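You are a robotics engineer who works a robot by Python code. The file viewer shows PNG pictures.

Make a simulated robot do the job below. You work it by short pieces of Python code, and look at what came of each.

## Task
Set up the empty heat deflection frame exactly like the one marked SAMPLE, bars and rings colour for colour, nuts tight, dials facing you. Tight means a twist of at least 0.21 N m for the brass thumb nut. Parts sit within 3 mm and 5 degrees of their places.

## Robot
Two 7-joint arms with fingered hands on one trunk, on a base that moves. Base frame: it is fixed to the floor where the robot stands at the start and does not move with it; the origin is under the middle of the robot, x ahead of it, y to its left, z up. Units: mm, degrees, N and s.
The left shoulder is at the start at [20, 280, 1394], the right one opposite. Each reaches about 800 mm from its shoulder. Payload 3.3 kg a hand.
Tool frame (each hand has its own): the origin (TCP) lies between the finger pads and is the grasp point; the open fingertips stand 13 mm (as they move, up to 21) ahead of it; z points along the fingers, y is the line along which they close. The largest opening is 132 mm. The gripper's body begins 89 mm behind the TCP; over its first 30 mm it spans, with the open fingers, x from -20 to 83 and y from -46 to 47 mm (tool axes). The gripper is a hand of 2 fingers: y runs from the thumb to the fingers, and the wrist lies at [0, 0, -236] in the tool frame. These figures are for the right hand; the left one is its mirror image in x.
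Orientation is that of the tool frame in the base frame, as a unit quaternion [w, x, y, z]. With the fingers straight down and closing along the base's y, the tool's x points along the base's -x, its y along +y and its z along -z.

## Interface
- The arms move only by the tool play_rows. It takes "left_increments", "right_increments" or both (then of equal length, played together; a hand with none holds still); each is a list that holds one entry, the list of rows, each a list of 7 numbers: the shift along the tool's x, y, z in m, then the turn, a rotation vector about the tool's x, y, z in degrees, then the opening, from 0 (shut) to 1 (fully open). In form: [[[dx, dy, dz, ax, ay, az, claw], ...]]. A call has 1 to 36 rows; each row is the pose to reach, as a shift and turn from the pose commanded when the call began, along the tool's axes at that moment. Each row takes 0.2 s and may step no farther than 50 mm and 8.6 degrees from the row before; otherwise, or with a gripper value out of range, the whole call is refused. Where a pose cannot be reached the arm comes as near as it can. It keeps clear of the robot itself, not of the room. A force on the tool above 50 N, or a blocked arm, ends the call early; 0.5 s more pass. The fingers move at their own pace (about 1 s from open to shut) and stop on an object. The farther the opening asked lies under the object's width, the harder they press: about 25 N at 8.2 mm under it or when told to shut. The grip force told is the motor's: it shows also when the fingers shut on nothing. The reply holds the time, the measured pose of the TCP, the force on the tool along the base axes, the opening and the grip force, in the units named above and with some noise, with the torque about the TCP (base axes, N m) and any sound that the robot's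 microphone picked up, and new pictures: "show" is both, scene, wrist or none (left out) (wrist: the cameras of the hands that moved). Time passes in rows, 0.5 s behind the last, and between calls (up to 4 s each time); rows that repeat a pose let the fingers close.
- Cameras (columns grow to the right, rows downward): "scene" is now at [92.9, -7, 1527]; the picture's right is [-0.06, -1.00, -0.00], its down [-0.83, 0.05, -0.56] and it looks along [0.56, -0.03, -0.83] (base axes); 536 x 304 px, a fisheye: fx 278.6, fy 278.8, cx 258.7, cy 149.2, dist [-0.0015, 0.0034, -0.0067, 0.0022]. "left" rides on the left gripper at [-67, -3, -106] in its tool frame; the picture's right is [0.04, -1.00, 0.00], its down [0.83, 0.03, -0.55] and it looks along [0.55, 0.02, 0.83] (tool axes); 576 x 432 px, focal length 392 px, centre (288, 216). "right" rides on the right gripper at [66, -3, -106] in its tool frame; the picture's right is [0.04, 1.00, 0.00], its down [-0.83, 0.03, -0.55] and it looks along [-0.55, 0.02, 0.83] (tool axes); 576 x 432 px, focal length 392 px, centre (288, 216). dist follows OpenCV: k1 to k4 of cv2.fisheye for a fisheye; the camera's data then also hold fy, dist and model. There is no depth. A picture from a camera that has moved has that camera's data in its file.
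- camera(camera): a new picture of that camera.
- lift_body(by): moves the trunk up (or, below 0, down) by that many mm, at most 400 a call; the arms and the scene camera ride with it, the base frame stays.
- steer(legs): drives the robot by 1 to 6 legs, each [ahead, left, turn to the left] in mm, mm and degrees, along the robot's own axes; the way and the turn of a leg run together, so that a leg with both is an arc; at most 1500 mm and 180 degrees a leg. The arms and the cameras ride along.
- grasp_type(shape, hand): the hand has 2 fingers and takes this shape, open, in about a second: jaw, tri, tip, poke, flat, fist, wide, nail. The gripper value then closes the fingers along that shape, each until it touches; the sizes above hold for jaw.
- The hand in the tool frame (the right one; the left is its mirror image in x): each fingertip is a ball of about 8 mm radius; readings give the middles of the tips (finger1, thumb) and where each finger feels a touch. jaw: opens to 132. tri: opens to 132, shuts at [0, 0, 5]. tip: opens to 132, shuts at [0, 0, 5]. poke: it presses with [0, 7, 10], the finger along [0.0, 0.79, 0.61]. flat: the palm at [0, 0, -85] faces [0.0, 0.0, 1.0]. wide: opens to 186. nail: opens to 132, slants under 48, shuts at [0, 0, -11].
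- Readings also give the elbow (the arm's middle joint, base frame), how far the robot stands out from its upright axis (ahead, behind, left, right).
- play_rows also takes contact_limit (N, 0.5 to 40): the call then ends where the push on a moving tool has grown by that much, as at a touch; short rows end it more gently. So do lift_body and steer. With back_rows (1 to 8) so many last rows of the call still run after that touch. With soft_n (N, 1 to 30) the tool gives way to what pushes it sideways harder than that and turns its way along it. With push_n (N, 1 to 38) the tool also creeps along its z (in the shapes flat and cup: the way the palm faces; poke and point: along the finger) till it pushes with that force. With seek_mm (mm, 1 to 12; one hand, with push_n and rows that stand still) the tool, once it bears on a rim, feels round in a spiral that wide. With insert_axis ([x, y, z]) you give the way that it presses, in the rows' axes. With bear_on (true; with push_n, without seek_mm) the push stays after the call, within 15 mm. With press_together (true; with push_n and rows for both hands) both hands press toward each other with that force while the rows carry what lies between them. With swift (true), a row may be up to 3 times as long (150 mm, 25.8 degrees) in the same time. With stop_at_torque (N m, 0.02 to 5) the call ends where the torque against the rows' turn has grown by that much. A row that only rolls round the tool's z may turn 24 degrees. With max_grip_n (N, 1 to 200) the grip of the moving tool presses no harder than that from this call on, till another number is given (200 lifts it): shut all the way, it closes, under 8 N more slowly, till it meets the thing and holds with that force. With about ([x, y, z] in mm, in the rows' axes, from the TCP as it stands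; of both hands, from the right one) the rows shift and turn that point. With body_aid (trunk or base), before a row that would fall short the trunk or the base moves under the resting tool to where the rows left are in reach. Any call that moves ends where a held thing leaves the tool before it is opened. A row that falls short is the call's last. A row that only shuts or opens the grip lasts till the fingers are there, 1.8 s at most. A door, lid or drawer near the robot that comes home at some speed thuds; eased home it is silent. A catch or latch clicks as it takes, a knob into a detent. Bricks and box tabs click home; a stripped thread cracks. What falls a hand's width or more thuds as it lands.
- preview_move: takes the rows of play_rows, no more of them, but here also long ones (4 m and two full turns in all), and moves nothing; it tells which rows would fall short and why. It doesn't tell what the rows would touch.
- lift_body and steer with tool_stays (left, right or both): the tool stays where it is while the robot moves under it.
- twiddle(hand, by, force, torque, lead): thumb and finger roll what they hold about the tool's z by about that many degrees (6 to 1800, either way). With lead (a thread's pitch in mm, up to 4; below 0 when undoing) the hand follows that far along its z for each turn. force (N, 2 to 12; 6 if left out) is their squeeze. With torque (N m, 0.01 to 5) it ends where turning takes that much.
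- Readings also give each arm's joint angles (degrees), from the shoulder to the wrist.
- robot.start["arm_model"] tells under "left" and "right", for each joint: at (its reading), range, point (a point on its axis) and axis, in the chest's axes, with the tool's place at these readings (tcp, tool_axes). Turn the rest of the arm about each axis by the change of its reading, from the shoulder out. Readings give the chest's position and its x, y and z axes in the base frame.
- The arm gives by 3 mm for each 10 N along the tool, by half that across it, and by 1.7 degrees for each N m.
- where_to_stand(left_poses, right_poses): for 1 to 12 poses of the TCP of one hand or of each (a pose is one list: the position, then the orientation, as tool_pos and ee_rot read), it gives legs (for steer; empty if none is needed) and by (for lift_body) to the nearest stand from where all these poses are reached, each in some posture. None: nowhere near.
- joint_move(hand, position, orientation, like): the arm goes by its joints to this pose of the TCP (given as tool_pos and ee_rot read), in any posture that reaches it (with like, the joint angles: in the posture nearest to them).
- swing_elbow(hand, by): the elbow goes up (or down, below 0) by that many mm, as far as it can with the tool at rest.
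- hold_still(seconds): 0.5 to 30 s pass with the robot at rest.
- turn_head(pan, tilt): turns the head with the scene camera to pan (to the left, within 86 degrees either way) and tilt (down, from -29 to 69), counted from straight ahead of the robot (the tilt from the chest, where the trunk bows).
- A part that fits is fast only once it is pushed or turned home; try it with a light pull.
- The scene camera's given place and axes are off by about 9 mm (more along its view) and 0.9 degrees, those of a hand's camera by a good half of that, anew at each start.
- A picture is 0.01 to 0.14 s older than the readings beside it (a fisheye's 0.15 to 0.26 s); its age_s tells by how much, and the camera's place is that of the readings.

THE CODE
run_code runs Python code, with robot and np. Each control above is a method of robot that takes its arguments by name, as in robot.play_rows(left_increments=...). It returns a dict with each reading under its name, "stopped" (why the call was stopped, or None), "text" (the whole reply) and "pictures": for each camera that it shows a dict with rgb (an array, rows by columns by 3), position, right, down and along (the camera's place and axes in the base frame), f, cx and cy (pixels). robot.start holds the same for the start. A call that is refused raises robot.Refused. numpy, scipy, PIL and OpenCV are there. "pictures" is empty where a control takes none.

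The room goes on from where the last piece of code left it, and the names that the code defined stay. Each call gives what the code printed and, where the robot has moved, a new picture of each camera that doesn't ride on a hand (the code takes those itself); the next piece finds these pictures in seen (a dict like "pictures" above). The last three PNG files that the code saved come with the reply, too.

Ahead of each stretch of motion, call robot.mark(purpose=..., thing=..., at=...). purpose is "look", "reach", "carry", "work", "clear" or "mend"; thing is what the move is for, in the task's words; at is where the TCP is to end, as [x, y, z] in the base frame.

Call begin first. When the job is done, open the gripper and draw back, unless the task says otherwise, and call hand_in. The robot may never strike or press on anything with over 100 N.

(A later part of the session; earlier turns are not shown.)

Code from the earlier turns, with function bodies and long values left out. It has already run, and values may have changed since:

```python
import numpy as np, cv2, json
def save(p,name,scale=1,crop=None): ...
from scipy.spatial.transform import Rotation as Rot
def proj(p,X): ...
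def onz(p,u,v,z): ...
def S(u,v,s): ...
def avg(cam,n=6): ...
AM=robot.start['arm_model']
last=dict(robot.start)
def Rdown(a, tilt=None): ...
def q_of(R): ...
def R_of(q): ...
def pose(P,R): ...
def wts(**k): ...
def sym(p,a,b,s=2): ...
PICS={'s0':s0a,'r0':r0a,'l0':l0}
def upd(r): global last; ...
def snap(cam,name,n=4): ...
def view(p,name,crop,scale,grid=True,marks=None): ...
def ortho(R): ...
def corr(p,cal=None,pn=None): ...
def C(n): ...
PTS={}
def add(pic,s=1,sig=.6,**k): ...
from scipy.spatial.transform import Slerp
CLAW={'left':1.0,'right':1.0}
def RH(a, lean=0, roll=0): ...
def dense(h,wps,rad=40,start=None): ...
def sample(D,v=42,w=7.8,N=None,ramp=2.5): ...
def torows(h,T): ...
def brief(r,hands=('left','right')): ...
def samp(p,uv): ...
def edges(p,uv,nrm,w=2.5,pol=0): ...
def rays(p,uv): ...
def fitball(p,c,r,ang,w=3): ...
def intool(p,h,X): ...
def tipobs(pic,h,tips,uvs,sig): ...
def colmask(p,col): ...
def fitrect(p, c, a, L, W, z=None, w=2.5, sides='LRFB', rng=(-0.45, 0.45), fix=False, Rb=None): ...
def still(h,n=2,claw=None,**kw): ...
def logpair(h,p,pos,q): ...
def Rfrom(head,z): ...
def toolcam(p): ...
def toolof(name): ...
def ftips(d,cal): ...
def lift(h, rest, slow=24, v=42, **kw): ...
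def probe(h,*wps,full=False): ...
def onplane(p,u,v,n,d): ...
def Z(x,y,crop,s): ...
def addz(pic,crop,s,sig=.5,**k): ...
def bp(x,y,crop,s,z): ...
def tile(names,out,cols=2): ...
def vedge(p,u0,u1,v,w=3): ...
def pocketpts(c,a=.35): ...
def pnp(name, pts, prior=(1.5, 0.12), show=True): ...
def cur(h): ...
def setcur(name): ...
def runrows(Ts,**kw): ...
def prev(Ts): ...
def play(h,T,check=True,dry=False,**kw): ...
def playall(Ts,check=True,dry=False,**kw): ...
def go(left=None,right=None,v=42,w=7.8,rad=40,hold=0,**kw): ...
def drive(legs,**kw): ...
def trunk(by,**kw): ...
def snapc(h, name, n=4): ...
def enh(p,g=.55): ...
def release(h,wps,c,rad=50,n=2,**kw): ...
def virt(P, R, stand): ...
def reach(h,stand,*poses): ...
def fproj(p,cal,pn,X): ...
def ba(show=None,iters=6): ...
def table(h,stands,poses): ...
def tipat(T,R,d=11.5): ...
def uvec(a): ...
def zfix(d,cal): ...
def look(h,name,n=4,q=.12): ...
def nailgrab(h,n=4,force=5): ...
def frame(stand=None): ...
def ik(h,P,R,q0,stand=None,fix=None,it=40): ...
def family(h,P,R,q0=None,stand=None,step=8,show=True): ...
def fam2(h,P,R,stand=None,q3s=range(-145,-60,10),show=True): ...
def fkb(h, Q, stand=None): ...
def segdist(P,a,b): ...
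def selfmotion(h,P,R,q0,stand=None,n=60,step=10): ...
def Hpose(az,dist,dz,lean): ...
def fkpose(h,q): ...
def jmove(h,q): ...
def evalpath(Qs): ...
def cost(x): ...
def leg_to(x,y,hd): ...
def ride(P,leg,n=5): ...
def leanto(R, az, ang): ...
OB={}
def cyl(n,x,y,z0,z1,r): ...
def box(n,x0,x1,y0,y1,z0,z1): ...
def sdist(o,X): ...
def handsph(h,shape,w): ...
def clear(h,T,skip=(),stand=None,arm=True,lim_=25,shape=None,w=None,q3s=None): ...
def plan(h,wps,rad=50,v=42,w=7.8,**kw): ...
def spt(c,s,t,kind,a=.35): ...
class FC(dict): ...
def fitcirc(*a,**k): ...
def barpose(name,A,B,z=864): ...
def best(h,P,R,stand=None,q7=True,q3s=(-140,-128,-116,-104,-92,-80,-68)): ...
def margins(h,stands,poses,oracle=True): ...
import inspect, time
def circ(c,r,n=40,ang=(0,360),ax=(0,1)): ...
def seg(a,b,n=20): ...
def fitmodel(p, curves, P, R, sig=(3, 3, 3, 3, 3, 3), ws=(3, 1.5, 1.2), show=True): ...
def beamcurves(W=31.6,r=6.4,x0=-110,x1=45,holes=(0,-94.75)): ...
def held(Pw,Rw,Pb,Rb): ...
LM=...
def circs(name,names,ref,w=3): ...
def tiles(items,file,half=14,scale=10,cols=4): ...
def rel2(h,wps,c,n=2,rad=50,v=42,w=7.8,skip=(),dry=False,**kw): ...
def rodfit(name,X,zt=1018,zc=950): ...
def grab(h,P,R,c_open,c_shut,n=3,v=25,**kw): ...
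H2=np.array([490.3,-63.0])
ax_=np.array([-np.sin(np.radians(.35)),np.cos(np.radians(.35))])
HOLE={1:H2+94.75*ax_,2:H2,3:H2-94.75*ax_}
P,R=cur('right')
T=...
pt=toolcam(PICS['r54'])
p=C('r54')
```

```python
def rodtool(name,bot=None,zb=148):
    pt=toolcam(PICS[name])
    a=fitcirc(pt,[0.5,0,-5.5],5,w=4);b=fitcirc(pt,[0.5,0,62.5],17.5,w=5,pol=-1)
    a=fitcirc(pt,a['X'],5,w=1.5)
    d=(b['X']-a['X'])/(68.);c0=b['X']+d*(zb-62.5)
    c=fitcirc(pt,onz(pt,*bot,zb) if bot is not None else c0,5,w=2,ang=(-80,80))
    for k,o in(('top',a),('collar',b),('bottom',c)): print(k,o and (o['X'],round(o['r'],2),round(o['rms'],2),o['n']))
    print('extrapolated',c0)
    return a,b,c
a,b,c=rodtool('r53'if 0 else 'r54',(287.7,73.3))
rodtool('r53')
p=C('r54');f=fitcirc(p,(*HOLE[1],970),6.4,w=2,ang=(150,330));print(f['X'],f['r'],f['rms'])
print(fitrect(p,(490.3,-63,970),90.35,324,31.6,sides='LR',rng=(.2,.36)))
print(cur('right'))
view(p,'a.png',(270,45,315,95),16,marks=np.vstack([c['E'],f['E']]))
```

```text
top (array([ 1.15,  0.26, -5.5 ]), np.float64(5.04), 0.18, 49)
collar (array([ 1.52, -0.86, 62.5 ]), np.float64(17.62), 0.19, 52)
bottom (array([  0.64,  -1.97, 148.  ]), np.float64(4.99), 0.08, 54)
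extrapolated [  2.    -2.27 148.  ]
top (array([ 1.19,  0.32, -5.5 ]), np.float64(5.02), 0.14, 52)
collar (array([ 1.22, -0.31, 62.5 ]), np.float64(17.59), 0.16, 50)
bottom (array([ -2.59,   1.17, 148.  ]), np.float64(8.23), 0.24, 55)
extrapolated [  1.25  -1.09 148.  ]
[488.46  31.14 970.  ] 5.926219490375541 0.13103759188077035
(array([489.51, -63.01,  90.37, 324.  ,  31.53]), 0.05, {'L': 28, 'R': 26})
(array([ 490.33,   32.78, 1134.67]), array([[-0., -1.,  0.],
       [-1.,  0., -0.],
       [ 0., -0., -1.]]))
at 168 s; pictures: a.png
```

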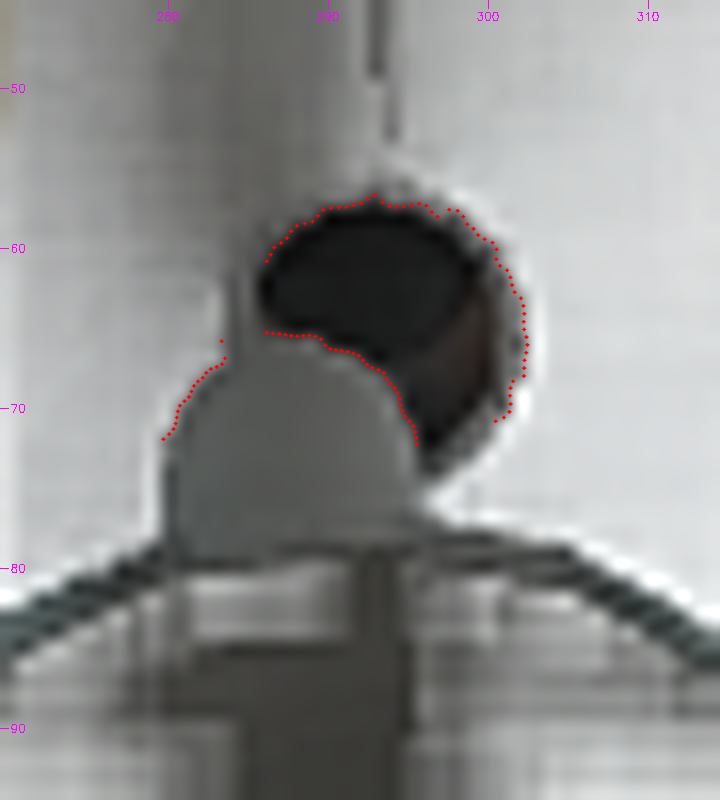

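```python
def lin(h,pts,steps):
    # straight pieces through pts [(P,R)], each with its own row length (mm)
    P0,R0=cur(h);Ps=[];Rs=[]
    for (P,R),s in zip(pts,steps):
        P=np.array(P,float);R=R0 if R is None else R;n=max(1,int(np.ceil(np.linalg.norm(P-P0)/s-1e-6)));sl=Slerp([0,1],Rot.from_matrix([R0,R]))
        for k in range(1,n+1): Ps.append(P0+(P-P0)*k/n);Rs.append(sl(k/n).as_matrix())
        P0,R0=P,R
    return np.array(Ps),np.array(Rs),np.full(len(Ps),float(CLAW[h]))
T=lin('right',[((486.8,33.0,1126),None),((486.9,33.0,1112),None),((488.7,32.8,1062),None),((488.9,32.8,1042),None)],[5,3.5,8,1.5])
print(len(T[0]))
r=play('right',T,contact_limit=3)
look('right','r55');pt=toolcam(PICS['r55']);snap('scene','s55')
view(pt,'a.png',(200,30,400,260),4)
view(C('s55'),'b.png',(200,110,440,260),4)
```

```text
28
t 174.1 stopped: stopped in row 25 (right hand): the force on the tool changed by as much as was asked; the commanded pose now lies on the row's line, as far along as the tool got
  right [489.6, 33.9, 1050.5] head -90.16 z [0.0, 0.0, -1.0] F [0.2, -0.8, -0.8] T [-0.02, 0.0, 0.02] open 4.4 grip 20.0 q [102.8, -8.6, -114.4, 83.6, -65.0, 15.2, 22.8]
  | right_touch: [[0.3, 5.3, 5.1], [1.1, -5.0, 3.9]]
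  | right joints allow a turn about the tool's z of: [150.0, -120.0]
  | stopped in row 25 (right hand): the force on the tool changed by as much as was asked; the commanded pose now lies on the row's line, as far along as the tool got
r55 cam-read [ 0.48 -0.53 -0.11]
at 174 s; pictures: scene, a.png, b.png
```

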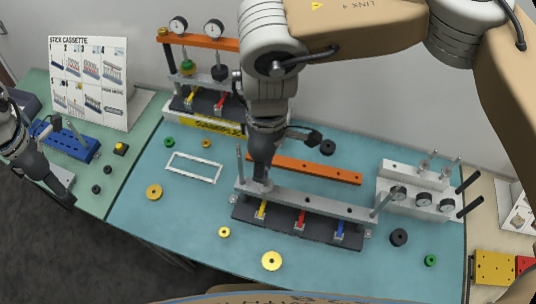

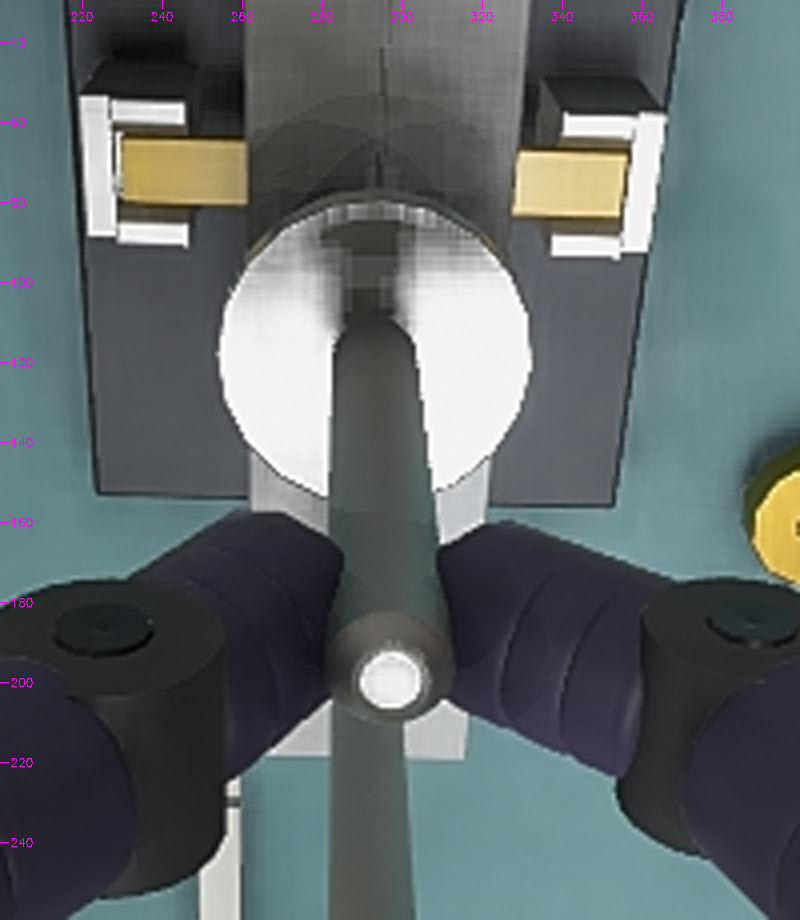

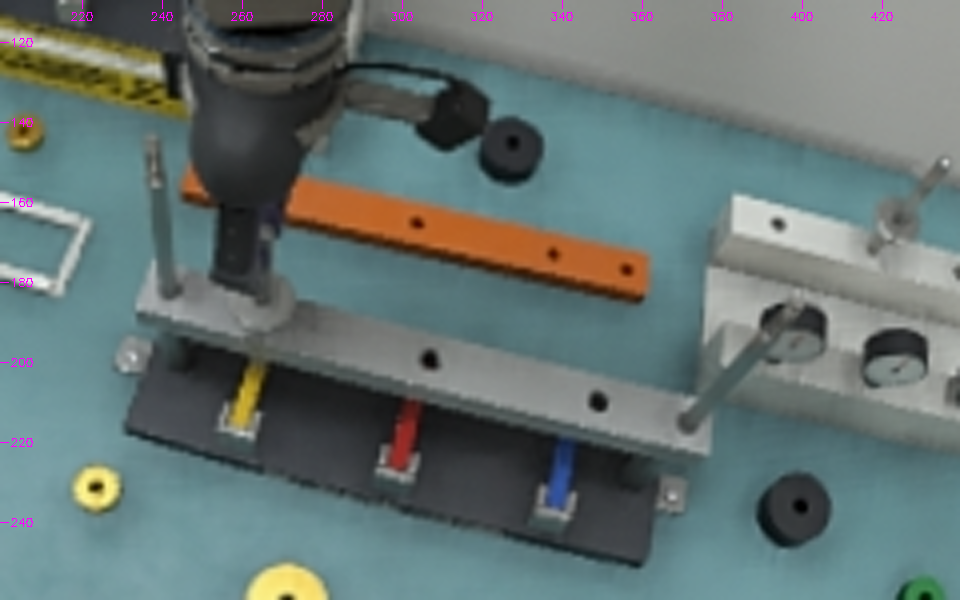

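```python
P,R=cur('right')
cyl('rodA',*HOLE[1],904,1058,5);cyl('collarA',*HOLE[1],984,988,18)
robot.mark(purpose='reach',thing='second rod',at=[682,-357,1012])
rel2('right',[(P+[0,0,45],R,.2),((600,-180,1090),RH(270),.22),((679,-348,1062),RH(270),.22),((682,-356.8,1042),RH(270),.22)],.2,n=1,rad=[20,60,20],skip=('rodA',))
look('right','r56');a,b=rodfit('r56',PTS['rod2'],1020)
p=C('r56');view(p,'a.png',(0,0,576,432),1.4,marks=proj(p,[a,b]))
```

```text
14 rows; every row is in reach
near: [(17, 'rod2', 'finger', 13)]
t 178.4 stopped: None
  right [679.6, -359.9, 1043.4] head -90.16 z [0.0, 0.0, -1.0] F [0.7, -0.4, 0.3] T [0.0, 0.0, 0.04] open 28.4 grip 0.1 q [107.5, 51.5, -129.1, 81.8, -66.3, 14.1, -40.5]
  | right joints allow a turn about the tool's z of: [220.0, -130.0]
r56 cam-cmd [-1.94 -3.18  0.48] read-cmd [-2.4 -3.1  1.4] rot [ 0.05  0.08 -0.02]
top [ 681.25 -355.96 1020.  ] 2.48 0.15 56
collar [ 681.62 -356.15  950.  ] 17.51 0.14 52
chamfer [ 681.48 -356.07 1018.  ] 5.02 0.12 41
at 178 s; pictures: scene, a.png
```

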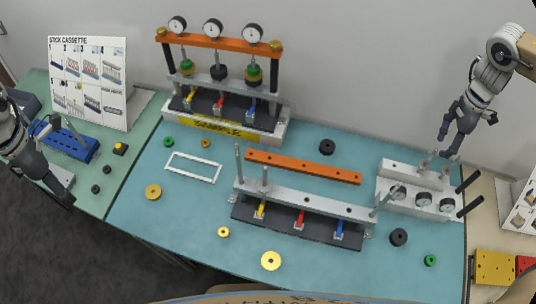

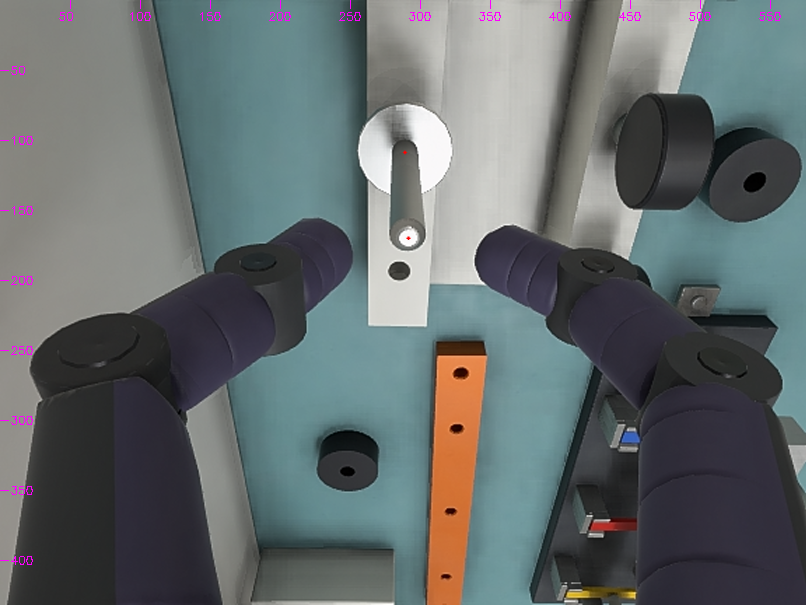

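```python
r=grab('right',(681.4,-356.8,1012.5),RH(270),.16,0.0,n=3,max_grip_n=20)
assert 2<r['right_opening']<9 and r['right_finger_force']>12
for k in('rod2','collar2'): OB.pop(k,None)
P,R=cur('right')
robot.mark(purpose='carry',thing='second rod',at=[490,-63,1050])
T=plan('right',[(P+[0,0,100],R),((610,-215,1140),RH(270)),((497,-72,1143),RH(270)),((*HOLE[2]+[-1.5,0],1128),RH(270))],rad=[30,50,10],v=38)
play('right',T)
look('right','r57');pt=toolcam(PICS['r57']);p=C('r57')
view(p,'a.png',(200,30,400,260),4,marks=proj(p,circ((*HOLE[2],970),6.4,16)[0]))
a,b,c=rodtool('r57',zb=144)
print(fitrect(p,(490.3,-63,970),90.35,324,31.6,sides='LR',rng=(-.05,.06)))
```

```text
t 181.5 stopped: None
  right [680.8, -355.8, 1012.3] head -90.16 z [0.001, -0.001, -1.0] F [0.6, -0.2, -0.8] T [0.04, 0.03, 0.02] open 4.5 grip 19.9 q [100.4, 50.9, -125.0, 79.3, -64.4, 11.1, -41.0]
  | left_mean force: [0.12, 0.07, 0.05]
  | right_mean force: [-0.24, 0.13, -0.03]
  | right_touch: [[0.1, 6.2, 4.5], [-0.5, -4.4, 3.7]]
  | right joints allow a turn about the tool's z of: [220.0, -140.0]
15 rows; every row is in reach
near: []
t 185.6 stopped: None
  right [489.4, -60.0, 1126.3] head -90.08 z [0.004, -0.001, -1.0] F [-0.3, 0.0, -0.9] T [-0.02, -0.01, 0.04] open 4.5 grip 19.3 q [114.9, 10.8, -108.5, 111.5, -68.6, 17.4, 30.0]
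  | right_touch: [[-0.9, 4.6, 4.7], [-1.7, -3.7, 4.4]]
  | right joints allow a turn about the tool's z of: [140.0, -210.0]
r57 cam-cmd [ 2.35  2.43 -0.79] read-cmd [ 0.6  3.  -1.7] rot [-0.01 -0.22 -0.01]
top (array([-1.31, -0.13, -5.5 ]), np.float64(4.75), 0.52, 25)
collar (array([-1.71, -1.11, 62.5 ]), np.float64(17.63), 0.21, 51)
bottom (array([ -1.27,  -2.95, 144.  ]), np.float64(4.83), 0.08, 52)
extrapolated [ -2.18  -2.28 144.  ]
(array([491.2 , -63.  ,  90.31, 324.  ,  31.47]), 0.05, {'L': 36, 'R': 37})
at 186 s; pictures: scene, a.png
```

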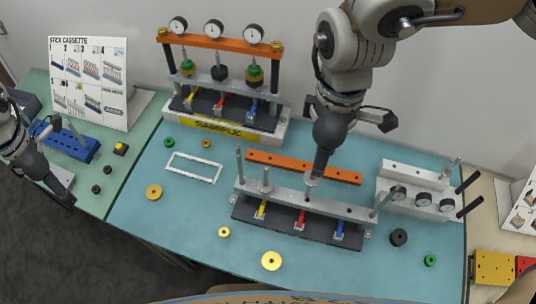

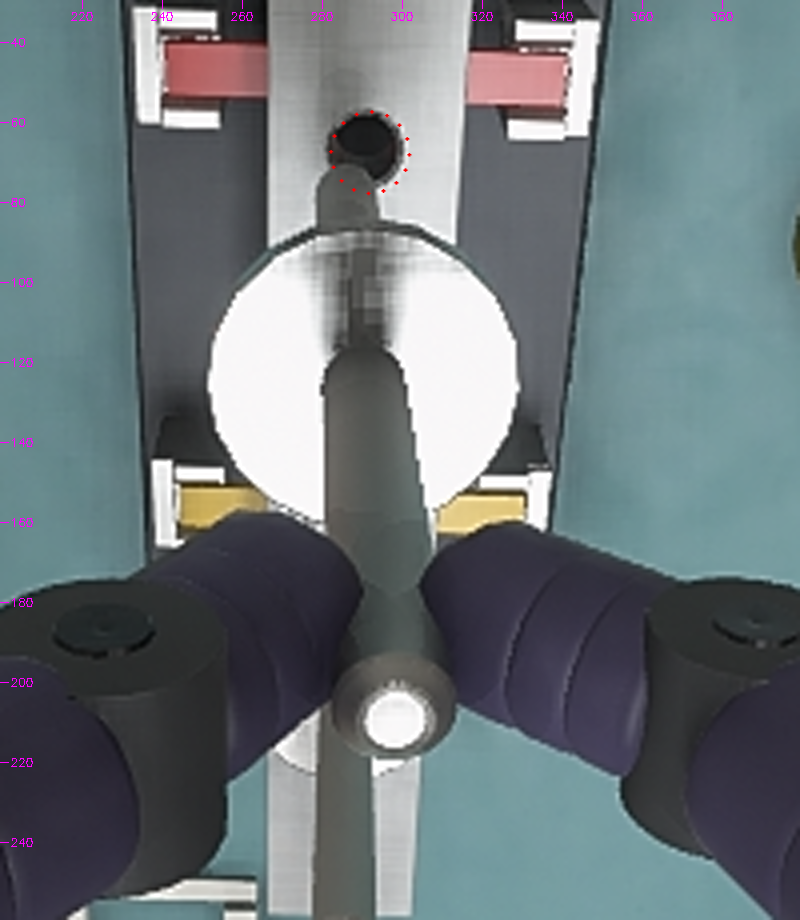

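```python
def rodinsert(name,k,a,b,c,ang=(170,350)):
    p=C(name);P,R=cur('right')
    f=fitcirc(p,(*HOLE[k],970),6.2,w=2.5,ang=ang);s={1:.29,2:0,3:-.29}[k]
    rc=fitrect(p,(490.3,-63,970),90.35,324,31.6,sides='LR',rng=(s-.05,s+.06))[0]
    hx=rc[0]-(HOLE[k][1]-rc[1])*np.tan(np.radians(rc[2]-90))
    f=fitcirc(p,(hx,f['X'][1],970),6.1,w=1.5,ang=(200,340),fixr=True);h=np.array([hx,f['X'][1]])
    e=np.array([(c['X'][0]*2+b['X'][0]+(b['X'][0]-a['X'][0])*1.2)/3,c['X'][1],145]);top=np.array([a['X'][0],a['X'][1],0])
    P1=np.r_[h-(R@e)[:2],0];P2=np.r_[h-(R@(top*.7+.3*e))[:2],0];print('hole',h,f['X'],'end',P+R@e,'P1',P1,'P2',P2)
    z=lambda v:np.array([0,0,v])
    return lin('right',[(P1+z(1122),None),(P1+z(1110),None),(P2+z(1057),None),(P2+z(1046),None)],[4,4,8,1.5])
T=rodinsert('r57',2,a,b,c)
r=play('right',T,contact_limit=3)
```

```text
hole [491.2  -62.92] [490.8  -62.92 970.  ] end [494.02 -59.14 982.1 ] P1 [487.7  -64.47   0.  ] P2 [490.06 -64.3    0.  ]
t 190.7 stopped: stopped in row 19 (right hand): the force on the tool changed by as much as was asked; the commanded pose now lies on the row's line, as far along as the tool got
  right [489.1, -63.8, 1050.2] head -90.08 z [0.004, -0.001, -1.0] F [-0.2, 0.0, -0.4] T [0.0, 0.01, -0.03] open 4.6 grip 19.3 q [104.3, 9.3, -114.3, 109.2, -65.0, 5.9, 28.3]
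  | right_touch: [[-1.1, 4.9, 5.2], [-1.2, -4.7, 4.8]]
  | right joints allow a turn about the tool's z of: [150.0, -210.0]
  | stopped in row 19 (right hand): the force on the tool changed by as much as was asked; the commanded pose now lies on the row's line, as far along as the tool got
at 191 s; pictures: scene
```

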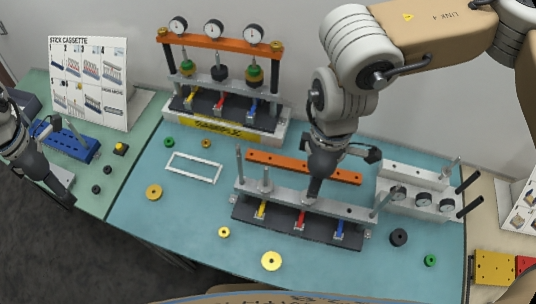

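```python
YAWB={'right':-.45,'left':0}
def torows(h,T):
    P0,R0=cur(h);Rt=Rot.from_euler('z',YAWB[h],degrees=True).as_matrix()@R0
    return [[*map(float,Rt.T@(p-P0)/1000),*map(float,np.degrees(Rot.from_matrix(R0.T@R).as_rotvec())),float(np.clip(c,0,1))] for p,R,c in zip(*T)]
look('right','r58');P,R=cur('right')
cyl('rodB',*HOLE[2],904,1058,5);cyl('collarB',*HOLE[2],984,988,18)
robot.mark(purpose='reach',thing='third rod',at=[682,-432,1012])
rel2('right',[(P+[0,0,45],R,.2),((600,-210,1095),RH(270),.22),((679,-422,1062),RH(270),.22),((681.8,-432,1042),RH(270),.22)],.2,n=1,rad=[20,60,20],skip=('rodB',))
look('right','r59');a,b=rodfit('r59',PTS['rod3'],1020)
p=C('r59');view(p,'a.png',(0,0,576,432),1.4,marks=proj(p,[a,b]))
```

```text
r58 cam-read [ 1.97 -0.06  0.76]
14 rows; every row is in reach
near: [(17, 'rod3', 'finger', 13)]
t 195.7 stopped: None
  right [681.4, -430.2, 1041.1] head -90.00 z [-0.001, 0.001, -1.0] F [0.6, -0.3, -0.1] T [0.0, 0.01, -0.01] open 28.0 grip 0.2 q [106.9, 59.4, -127.8, 75.7, -69.2, 13.9, -53.9]
  | right joints allow a turn about the tool's z of: [230.0, -120.0]
r59 cam-cmd [0.08 1.11 0.17] read-cmd [-0.4  1.8 -0.9] rot [ 0.07  0.04 -0.01]
top [ 682.76 -431.7  1020.  ] 2.55 0.18 58
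collar [ 683.22 -432.08  950.  ] 17.62 0.16 53
chamfer [ 683.09 -431.73 1018.  ] 5.08 0.11 41
at 196 s; pictures: scene, a.png
```

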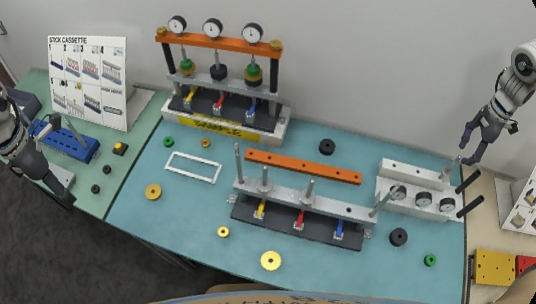

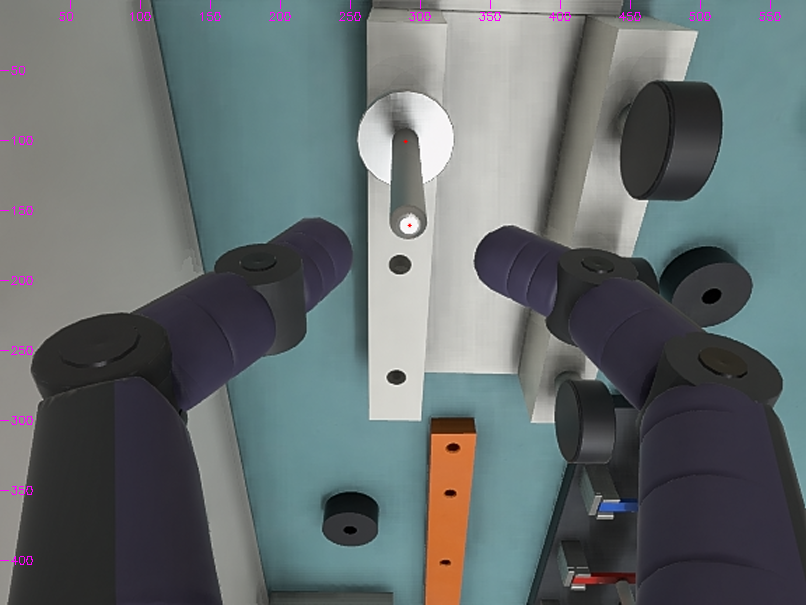

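```python
r=grab('right',(682.9,-432.0,1012.5),RH(270),.16,0.0,n=3,max_grip_n=20)
assert 2<r['right_opening']<9 and r['right_finger_force']>12
for k in('rod3','collar3'): OB.pop(k,None)
P,R=cur('right')
robot.mark(purpose='carry',thing='third rod',at=[491,-158,1050])
T=plan('right',[(P+[0,0,105],R),((575,-190,1143),RH(270)),((500,-160,1140),RH(270)),((*HOLE[3]+[-2.5,0],1128),RH(270))],rad=[30,60,8],v=38)
print('rod-post gap',min(np.hypot(*(T[0][:,:2]-[490.9,-210.4]).T)))
play('right',T)
look('right','r60');pt=toolcam(PICS['r60']);p=C('r60')
view(p,'a.png',(200,0,400,230),4,marks=proj(p,circ((*HOLE[3],970),6.4,16)[0]))
a,b,c=rodtool('r60',zb=144)
T=rodinsert('r60',3,a,b,c)
```

```text
t 198.4 stopped: None
  right [683.2, -430.9, 1010.5] head -89.92 z [-0.001, 0.001, -1.0] F [0.1, -0.1, 0.2] T [-0.05, 0.02, 0.01] open 6.5 grip 20.2 q [101.4, 58.1, -127.7, 72.9, -64.5, 13.8, -54.1]
  | left_mean force: [0.38, -0.09, 0.03]
  | right_mean force: [-0.42, 0.43, 0.24]
  | right_touch: [[0.3, 5.0, 4.8], [0.1, -4.3, 3.9]]
  | right joints allow a turn about the tool's z of: [230.0, -120.0]
15 rows; every row is in reach
near: []
rod-post gap 50.21019976139364
t 202.5 stopped: None
  right [487.6, -158.8, 1126.9] head -89.92 z [-0.001, 0.001, -1.0] F [0.4, -0.3, -1.3] T [-0.01, -0.02, 0.01] open 6.7 grip 20.5 q [119.3, 28.8, -112.9, 130.6, -67.3, 14.0, 29.5]
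  | right_touch: [[1.2, 5.9, 3.6], [0.6, -3.9, 4.2]]
  | right joints allow a turn about the tool's z of: [140.0, -200.0]
r60 cam-cmd [-0.76 -0.11 -1.36] read-cmd [-0.78 -1.05 -1.1 ] rot [0.04 0.16 0.04]
top (array([-0.43, -0.42, -5.5 ]), np.float64(4.85), 0.49, 17)
collar (array([ 1.27, -0.24, 62.5 ]), np.float64(17.72), 0.19, 52)
bottom (array([ -1.7 ,   1.77, 144.  ]), np.float64(9.73), 0.25, 29)
extrapolated [  3.3   -0.02 144.  ]
hole [ 491.29 -157.65] [ 490.96 -157.65  970.  ] end [ 485.83 -157.78  982.39] P1 [ 493.47 -157.78    0.  ] P2 [ 491.65 -157.98    0.  ]
at 202 s; pictures: scene, a.png
```

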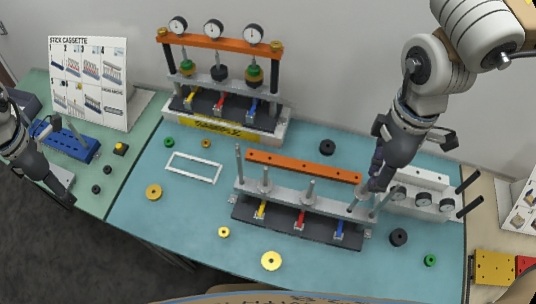

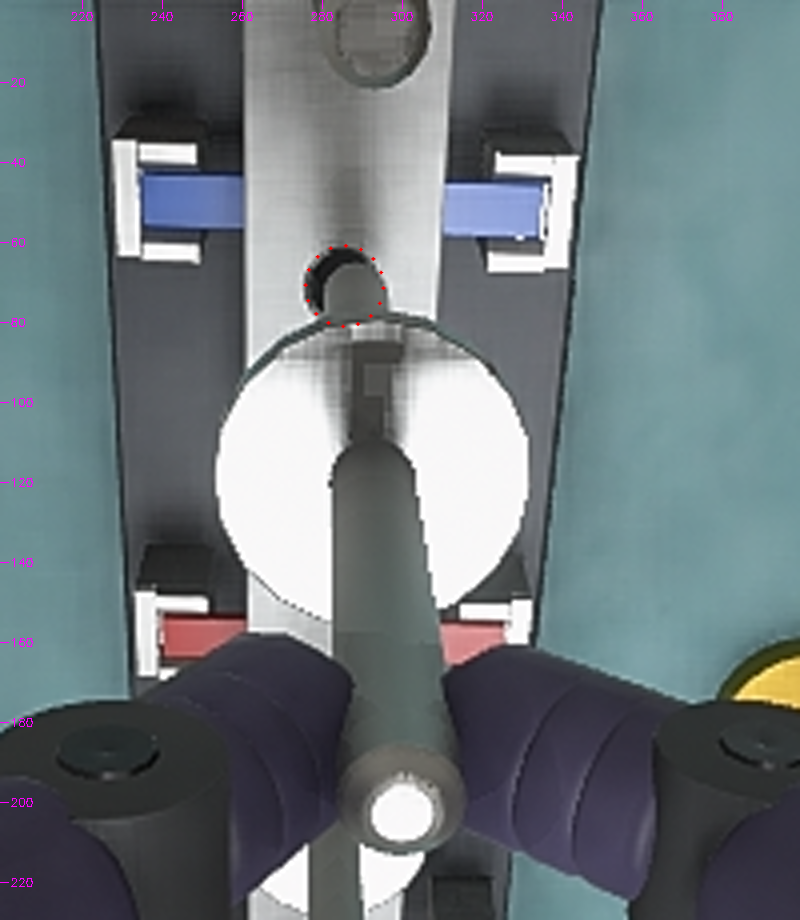

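```python
a=fitcirc(pt,onz(pt,299.7,201,-5.5),5,w=1.5);c=fitcirc(pt,onz(pt,288.4,72.8,144),5,w=1.2,ang=(-90,60),fixr=True)
print(a['X'],a['r'],a['rms'],c['X'],c['rms'],c['n'])
T=rodinsert('r60',3,a,b,c)
view(pt,'a.png',(268,52,308,92),16,marks=proj(pt,circ(c['X'],5,24)[0]))
```

```text
[ 0.26  1.01 -5.5 ] 5.1134704789498135 0.1857103053529393 [  1.76  -1.68 144.  ] 0.08240253744947598 52
hole [ 491.29 -157.65] [ 490.96 -157.65  970.  ] end [ 489.29 -159.81  982.37] P1 [ 490.01 -155.75    0.  ] P2 [ 491.61 -156.9     0.  ]
at 202 s; pictures: a.png
```

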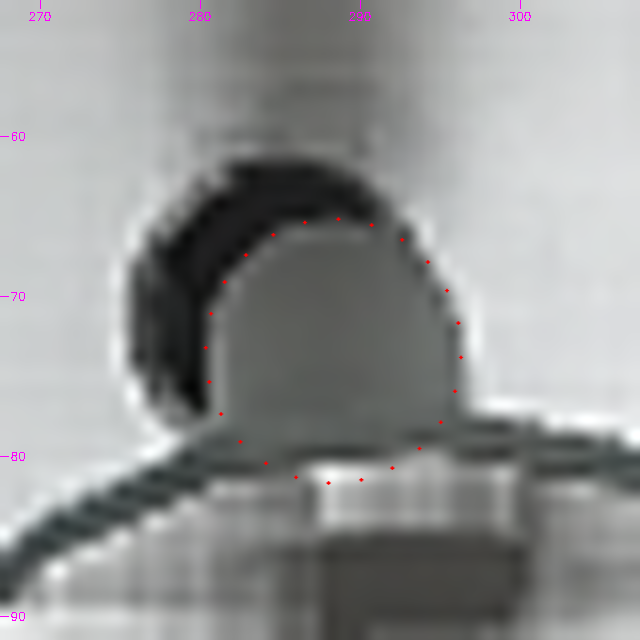

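```python
r=play('right',T,contact_limit=3)
look('right','r61');snap('scene','s61')
save(PICS['r61'],'a.png',1.4)
```

```text
t 207.7 stopped: stopped in row 20 (right hand): the force on the tool changed by as much as was asked; the commanded pose now lies on the row's line, as far along as the tool got
  right [490.4, -156.0, 1047.7] head -89.92 z [-0.001, -0.001, -1.0] F [-0.1, 0.6, 0.2] T [-0.03, -0.02, 0.0] open 6.7 grip 19.8 q [107.5, 26.0, -119.9, 125.9, -63.1, 0.2, 25.8]
  | right_touch: [[1.1, 6.4, 4.7], [0.1, -4.1, 4.2]]
  | right joints allow a turn about the tool's z of: [150.0, -200.0]
  | stopped in row 20 (right hand): the force on the tool changed by as much as was asked; the commanded pose now lies on the row's line, as far along as the tool got
r61 cam-read [ 0.24 -1.34  1.51]
at 208 s; pictures: scene, a.png
```

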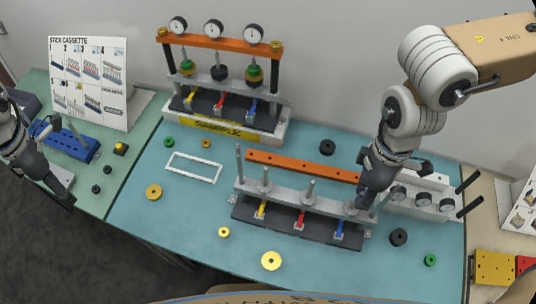

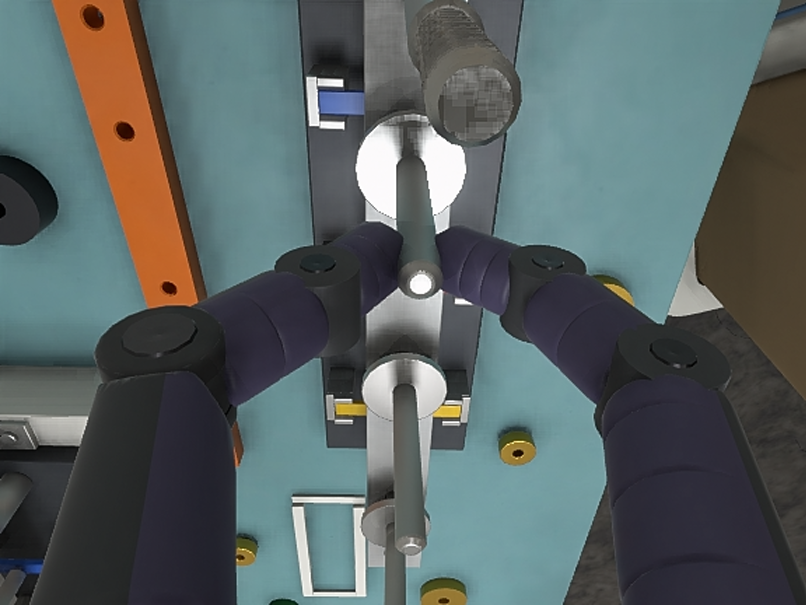

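```python
cyl('rodC',*HOLE[3],904,1058,5);cyl('collarC',*HOLE[3],984,988,18)
print(AM['right']['range'], last['chest position'])
t0=time.time()
poses={'blackR':((497,-325,877),RH(305)),'yelM':((363.5,-25,874),RH(305)),'greenR':((453,-428,874),RH(305)),'st3hi':((491,-158,1090),RH(305)),'st3lo':((491,-158,1003),RH(305)),
 'slF':((604,-527,955),RH(270)),'slB':((684,-527,955),RH(270)),'pRhi':((491,-210,1205),RH(270)),'pLhi':((489,84,1205),RH(270)),'blackB':((713,-90,877),RH(305))}
margins('right',[(140,-65,20,1378),(140,-65,20,1300),(165,-130,25,1378),(160,-170,15,1378)],poses,oracle=False)
print(time.time()-t0)
```

```text
[[-66.0, 170.0], [-23.0, 147.0], [-147.0, 147.0], [2.0, 144.0], [-84.0, 84.0], [-115.0, 115.0], [-172.0, 172.0]] [142.4, -63.1, 1378.2]
                     blackR    yelM      greenR    st3hi     st3lo     slF       slB       pRhi      pLhi      blackB   
(140,-65,20,1378)    31/j3     15/j2     31/j4     15/j4     19/j3     24/j5     22/j5     9/j4      3/j2      none     
(140,-65,20,1300)    19/j4     13/j2     16/j4     14/j4     15/j4     8/j5      14/j5     10/j5     0/j2      none     
(165,-130,25,1378)   26/j4     7/j5      20/j4     15/j4     19/j3     24/j5     24/j5     6/j4      -6/j2     none     
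(160,-170,15,1378)   25/j5     -4/j2     26/j4     23/j2     20/j5     22/j5     22/j5     26/j4     none      none     
15.64965271949768
at 208 s; pictures: none, as the robot has not moved
```

```python
def pv(h,poses,claw=.3):
    T=(np.array([p for p,_ in poses],float),np.array([R for _,R in poses]),np.full(len(poses),claw))
    return robot.preview_move(**{h+'_increments':[torows(h,T)]})['text'][:600]
print(pv('right',[((491,-158,1150),RH(270)),((604,-527,1050),RH(270)),((604,-527,955),RH(270)),((604,-527,1100),RH(270)),((560,-100,1205),RH(270)),((489,84,1205),RH(270)),((489,84,1050),RH(270))]))
print(pv('right',[((491,-158,1150),RH(270)),((684,-527,1050),RH(270)),((684,-527,955),RH(270)),((684,-527,1100),RH(270)),((491,-210,1205),RH(270)),((491,-210,1050),RH(270))]))
print(pv('right',[((491,-158,1150),RH(270)),((713,-90,950),RH(206,-28)),((713,-90,877),RH(206,-28))]))
print(pv('right',[((491,-158,1150),RH(270)),((713,-90,950),RH(386,28)),((713,-90,877),RH(386,28))]))
print(pv('right',[((491,-158,1150),RH(270)),((631,-38,950),RH(272)),((631,-38,875),RH(272))]))
print(pv('right',[((491,-158,1150),RH(270)),((631,-38,950),RH(272,-15)),((631,-38,875),RH(272,-15))]))
```

```text
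right hand would fall short: row 4, 5, 6, 7 (row 4: joint 3, 5 at its end (1 is at the shoulder); short by 11.0 mm and 0.0 degrees; no clear posture reaches the last pose from here; it does with the base 100.0 mm ahead and 0.0 to the left; it does with the tool turned by [11.0, 11.0, 0.0] degrees about the base axes; with body_aid the robot looks for a place from which the rows are in reach)
right fingertips at the last pose, as now bent (base frame): [[478.0, 84.0, 1046.0], [497.0, 84.0, 1046.0]]
every row is in reach
right fingertips at the last pose, as now bent (base frame): [[481.0, -210.0, 1046.0], [500.0, -210.0, 1046.0]]
every row is in reach
right fingertips at the last pose, as now bent (base frame): [[710.0, -79.0, 874.0], [719.0, -97.0, 874.0]]
every row is in reach
right fingertips at the last pose, as now bent (base frame): [[719.0, -97.0, 874.0], [711.0, -80.0, 874.0]]
every row is in reach
right fingertips at the last pose, as now bent (base frame): [[621.0, -38.0, 872.0], [640.0, -37.0, 872.0]]
every row is in reach
right fingertips at the last pose, as now bent (base frame): [[621.0, -37.0, 872.0], [640.0, -36.0, 872.0]]
at 208 s; pictures: scene
```

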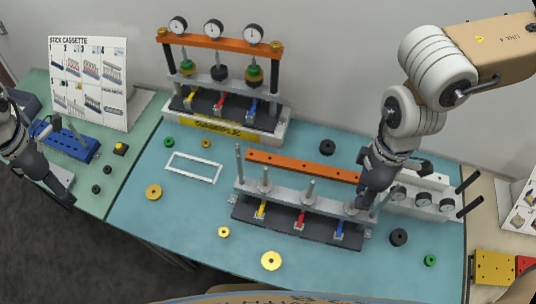

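```python
P,R=cur('right')
robot.mark(purpose='reach',thing='black ring for station 3',at=[497,-325,878])
wps=[(P+[0,0,100],RH(272),.2),((500,-315,1150),RH(290),.35),((497,-325,1000),RH(305),.5),((496.8,-324.9,915),RH(305),.5)]
rel2('right',wps,.2,n=1,rad=[35,60,20],skip=('rodC',))
look('right','r62');p=C('r62')
def ringfit(name,X,z,r,rh=5.4,w=5):
    p=C(name);a=fitcirc(p,[*X[:2],z],r,w=w);b=fitcirc(p,a['X'],rh,w=3)
    for k,o in(('outer',a),('hole',b)): print(k,o and (o['X'],round(o['r'],2),round(o['rms'],2),o['n']))
    return a,b
a,b=ringfit('r62',PTS['blackR'],879.6,22.9)
view(p,'a.png',(130,40,460,290),2.6,marks=np.vstack([a['E'],b['E']]))
```

```text
14 rows; every row is in reach
near: [(16, 'dial1', 'finger', 13), (21, 'rackF', 'finger', 13)]
t 212.3 stopped: None
  right [498.9, -324.6, 915.6] head -55.18 z [-0.002, -0.004, -1.0] F [-0.1, 0.1, 0.0] T [0.01, -0.03, -0.03] open 64.9 grip 0.0 q [81.9, 59.4, -123.9, 118.1, -54.3, -22.0, -52.0]
  | right joints allow a turn about the tool's z of: [220.0, -120.0]
r62 cam-cmd [ 2.96  0.31 -0.17] read-cmd [2.1 0.3 0.6] rot [-0.22  0.07 -0.15]
outer (array([ 495.32, -324.36,  879.6 ]), np.float64(22.82), 0.12, 56)
hole (array([ 495.3 , -324.37,  879.6 ]), np.float64(5.56), 0.09, 60)
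at 212 s; pictures: scene, a.png
```

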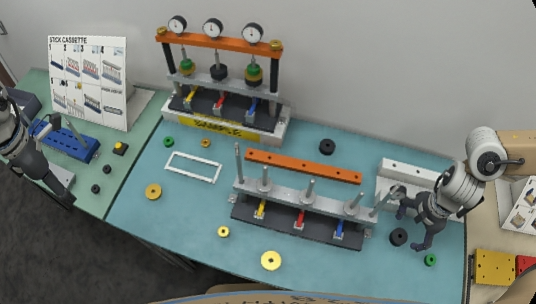

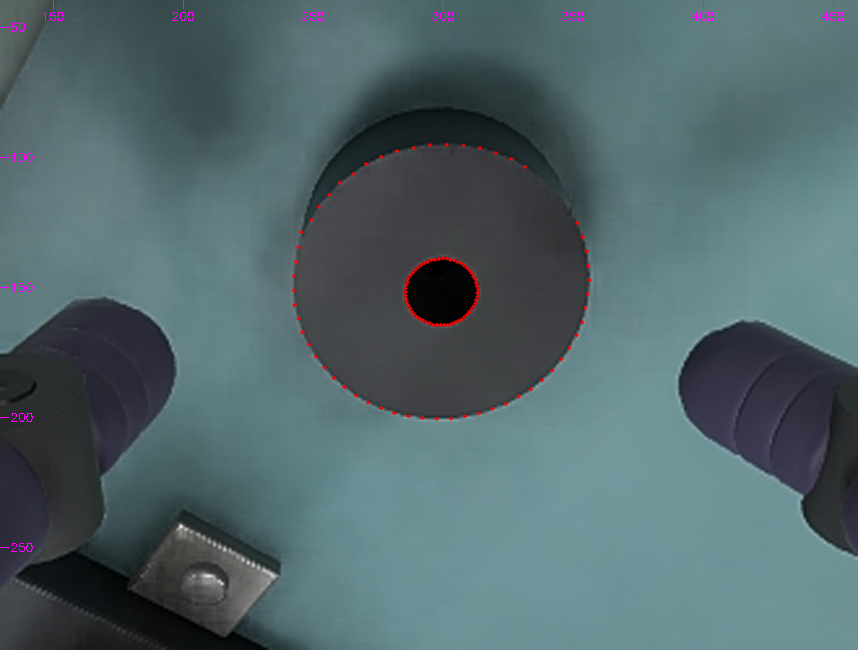

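```python
r=grab('right',(495.3,-324.4,877),RH(305),.42,0.24,n=3,max_grip_n=20)
assert 40<r['right_opening']<48 and r['right_finger_force']>12
P,R=cur('right')
robot.mark(purpose='carry',thing='black ring for station 3',at=[491,-158,1004])
T=plan('right',[(P+[0,0,40],R),((505,-300,1160),RH(305)),((497,-180,1160),RH(305)),((*HOLE[3]+uvec(305)[:2]*-6,1135),RH(305))],rad=[30,60,15],v=42)
print('ring-post gap',min(np.hypot(*(T[0][:,:2]-[490.9,-210.4]).T)[T[0][:,2]<1145]))
play('right',T)
look('right','r63');pt=toolcam(PICS['r63']);p=C('r63')
view(p,'a.png',(150,0,450,300),3,marks=proj(p,circ((*HOLE[3],1058),2.5,12)[0]))
```

```text
t 214.8 stopped: None
  right [495.3, -323.7, 877.6] head -55.18 z [0.003, 0.001, -1.0] F [-1.1, 0.0, -0.1] T [-0.02, 0.02, 0.01] open 38.8 grip 20.2 q [74.9, 56.7, -124.5, 112.0, -47.2, -24.3, -56.5]
  | left_mean force: [-0.23, -0.02, -0.13]
  | right_mean force: [-0.14, -0.33, 0.18]
  | right_touch: [[0.2, 21.1, 4.3], [0.5, -21.6, 4.0]]
  | right joints allow a turn about the tool's z of: [230.0, -120.0]
Traceback (most recent call last):
  File "code137", line 3, in <module>
    assert 40<r['right_opening']<48 and r['right_finger_force']>12
           ^^^^^^^^^^^^^^^^^^^^^^^^^^^^^^^^^^^^^^^^^^^^^^^^^^^^^^^
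AssertionError
at 215 s; pictures: scene
```

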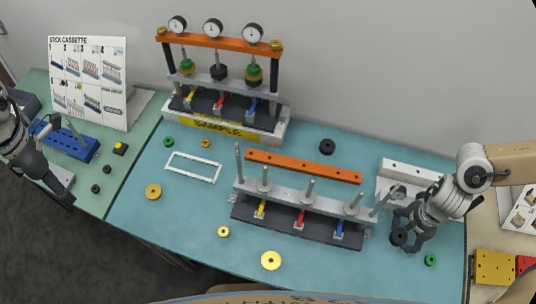

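```python
look('right','r62b');pt0=toolcam(PICS['r62b']);f0=fitcirc(pt0,(0,0,-2.5),22.8,w=6);print(f0['X'],f0['r'],f0['rms'])
P,R=cur('right')
robot.mark(purpose='carry',thing='black ring for station 3',at=[491,-158,1004])
T=plan('right',[(P+[0,0,40],R),((505,-300,1160),RH(305)),((497,-180,1160),RH(305)),((*HOLE[3]+uvec(305)[:2]*-6,1135),RH(305))],rad=[30,60,15],v=42)
print('ring-post gap',min(np.hypot(*(T[0][:,:2]-[490.9,-210.4]).T)[T[0][:,2]<1145]))
play('right',T)
look('right','r63');pt=toolcam(PICS['r63']);p=C('r63')
view(p,'a.png',(150,0,450,300),3,marks=proj(p,circ((*HOLE[3],1058),2.5,12)[0]))
```

```text
r62b cam-cmd [ 0.06 -0.46  0.24] read-cmd [0.  0.7 0.6] rot [-0.09 -0.17 -0.14]
[ 0.22 -0.74 -2.5 ] 22.892320678305836 0.16568822882876635
13 rows; every row is in reach
near: [(16, 'table', 'finger', 0), (21, 'rackF', 'finger', 0), (22, 'dial1', 'finger', 1)]
ring-post gap 52.054189083313446
t 218.6 stopped: None
  right [485.1, -154.4, 1135.9] head -55.03 z [-0.002, 0.001, -1.0] F [0.0, -0.1, -2.9] T [0.0, -0.02, 0.03] open 38.7 grip 20.3 q [121.7, 27.8, -113.4, 130.6, -66.1, 15.9, -4.5]
  | right_touch: [[-0.1, 20.8, 5.1], [0.3, -21.7, 3.4]]
  | right joints allow a turn about the tool's z of: [170.0, -160.0]
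r63 cam-cmd [-0.24 -2.68  2.16] read-cmd [-2.34 -1.57  0.9 ] rot [ 0.01 -0.01  0.02]
at 219 s; pictures: scene, a.png
```

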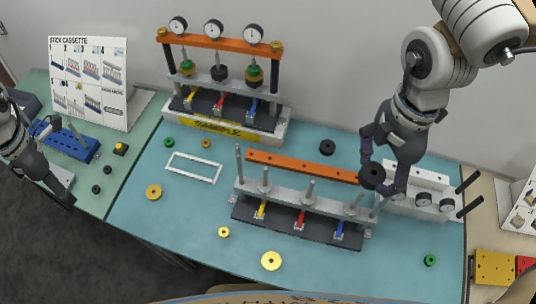

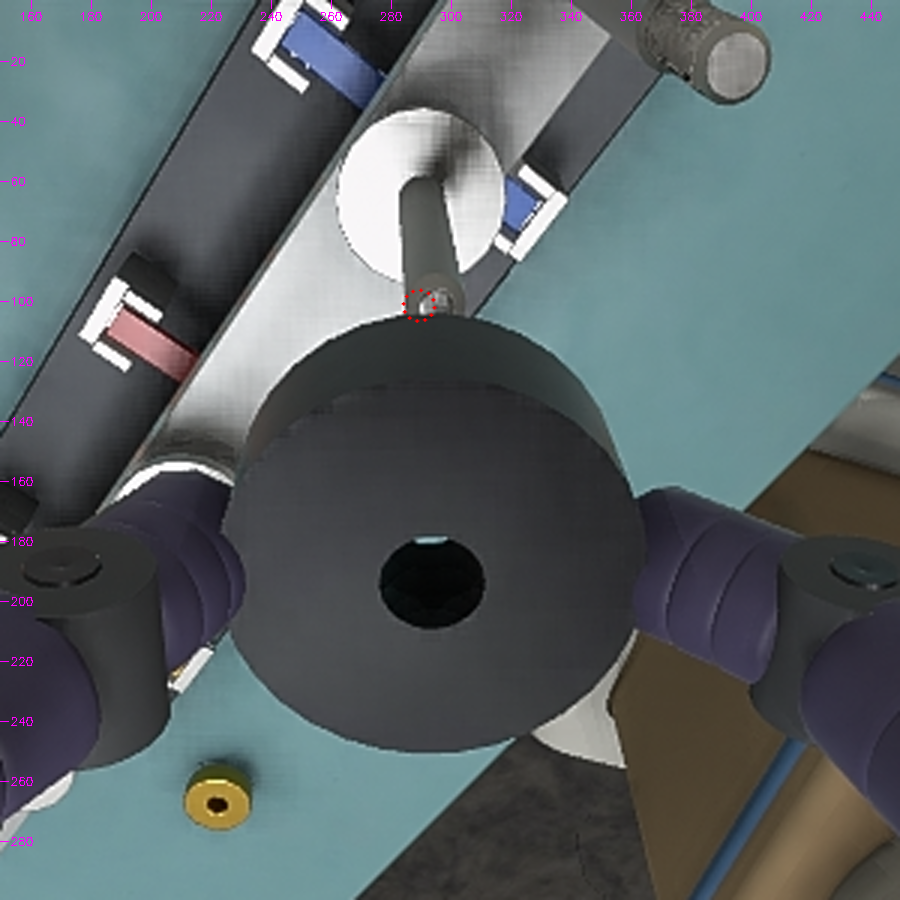

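```python
def ringtool(name,r,H,zt,P0=(0,0)):
    pt=toolcam(PICS[name]);m=1 if pt['cam']=='right' else -1;an=(-65,65) if m>0 else (115,245)
    f=fitcirc(pt,(*P0,zt),r,w=7)
    cs=[circ((0,0,0),r,70),circ((0,0,0),5.6,40),circ((0,0,H),r,30,ang=an)]
    Pr,Rr,uv=fitmodel(pt,cs,f['X'],np.eye(3),sig=(3,3,2,1,3,.01),ws=(3,2,1.5))
    return Pr,Rr,uv
Pr,Rr,uv=ringtool('r63',22.9,19.6,-2.2)
top=fitcirc(p,onz(p,294.7,101,1056),5,w=1.5,ang=(305-85,305+85),fixr=True);col=fitcirc(p,(*HOLE[3],988),17.6,w=5,pol=-1)
print(top['X'],top['rms'],col['X'],col['r'],onz(p,294.7,100.5,1058))
view(p,'a.png',(220,20,380,260),4,marks=np.vstack([uv,top['E'],col['E']]))
```

```text
fit [ 0.03 -0.85 -1.87] turn [ 0.28 -0.31 -0.  ] res [(59, 0.17), (38, 0.08), (30, 0.14)] sd [0.06 0.03 0.11 0.2  0.16 0.01]
[ 488.54 -159.05 1056.  ] 0.13165425419387955 [ 490.36 -158.77  988.  ] 17.585920361730732 [ 489.04 -159.71 1058.  ]
at 219 s; pictures: a.png
```

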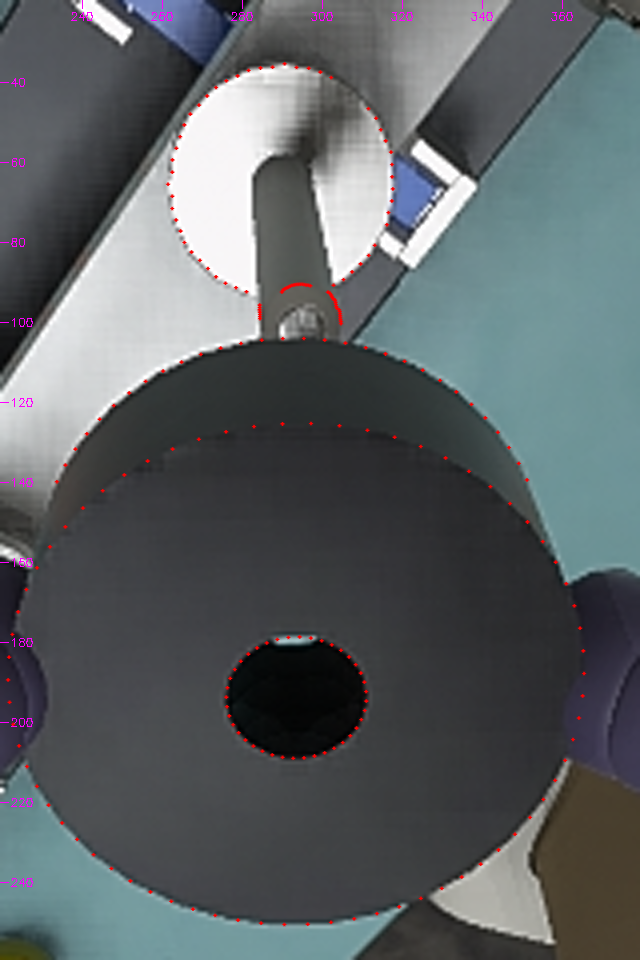

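```python
def thread(h,top,base,Pr,H,ztop,zseat,R=None,lim=4):
    P,R0=cur(h);R=R0 if R is None else R
    e=R@(Pr+np.array([0,0,H])) if np.ndim(H)==0 else R@H
    A=np.r_[top[:2],ztop]-e;B=np.r_[base[:2],zseat]-e;z=lambda v:np.array([0,0,v])
    print('TCP at entry',A,'at seat',B)
    go(**{h:[(A+z(16),R),(A+z(6),R)]},v=25,rad=8)
    T=lin(h,[(A+z(-8),None),(B+z(5),None),(B+z(-5),None)],[3.5,8,2])
    return play(h,T,contact_limit=lim)
r=thread('right',np.array([488.7,-159.3]),np.array([490.2,-158.6]),Pr,19.6,1058,988)
look('right','r64');save(PICS['r64'],'a.png',1.4)
```

```text
TCP at entry [ 487.98 -159.77 1075.73] at seat [ 489.48 -159.07 1005.73]
t 219.9 stopped: None
  right [486.3, -158.5, 1081.5] head -55.03 z [-0.002, 0.001, -1.0] F [-0.9, 0.6, -3.0] T [-0.01, -0.01, -0.01] open 38.7 grip 19.6 q [112.9, 27.1, -117.6, 129.4, -64.6, 5.3, -6.4]
  | right_touch: [[-1.1, 20.8, 4.9], [0.4, -22.1, 3.6]]
  | right joints allow a turn about the tool's z of: [180.0, -160.0]
t 224.4 stopped: stopped in row 17 (right hand): the force on the tool changed by as much as was asked; the commanded pose now lies on the row's line, as far along as the tool got
  right [490.5, -158.8, 1007.0] head -55.13 z [-0.002, 0.001, -1.0] F [-0.2, -0.9, -1.3] T [0.02, 0.05, -0.01] open 38.8 grip 20.1 q [101.6, 24.3, -123.7, 122.6, -59.9, -6.1, -11.5]
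  | right_touch: [[-0.1, 21.1, 5.0], [0.2, -21.6, 4.0]]
  | right joints allow a turn about the tool's z of: [180.0, -160.0]
  | stopped in row 17 (right hand): the force on the tool changed by as much as was asked; the commanded pose now lies on the row's line, as far along as the tool got
r64 cam-read [-1.24  0.9   0.64]
at 224 s; pictures: scene, a.png
```

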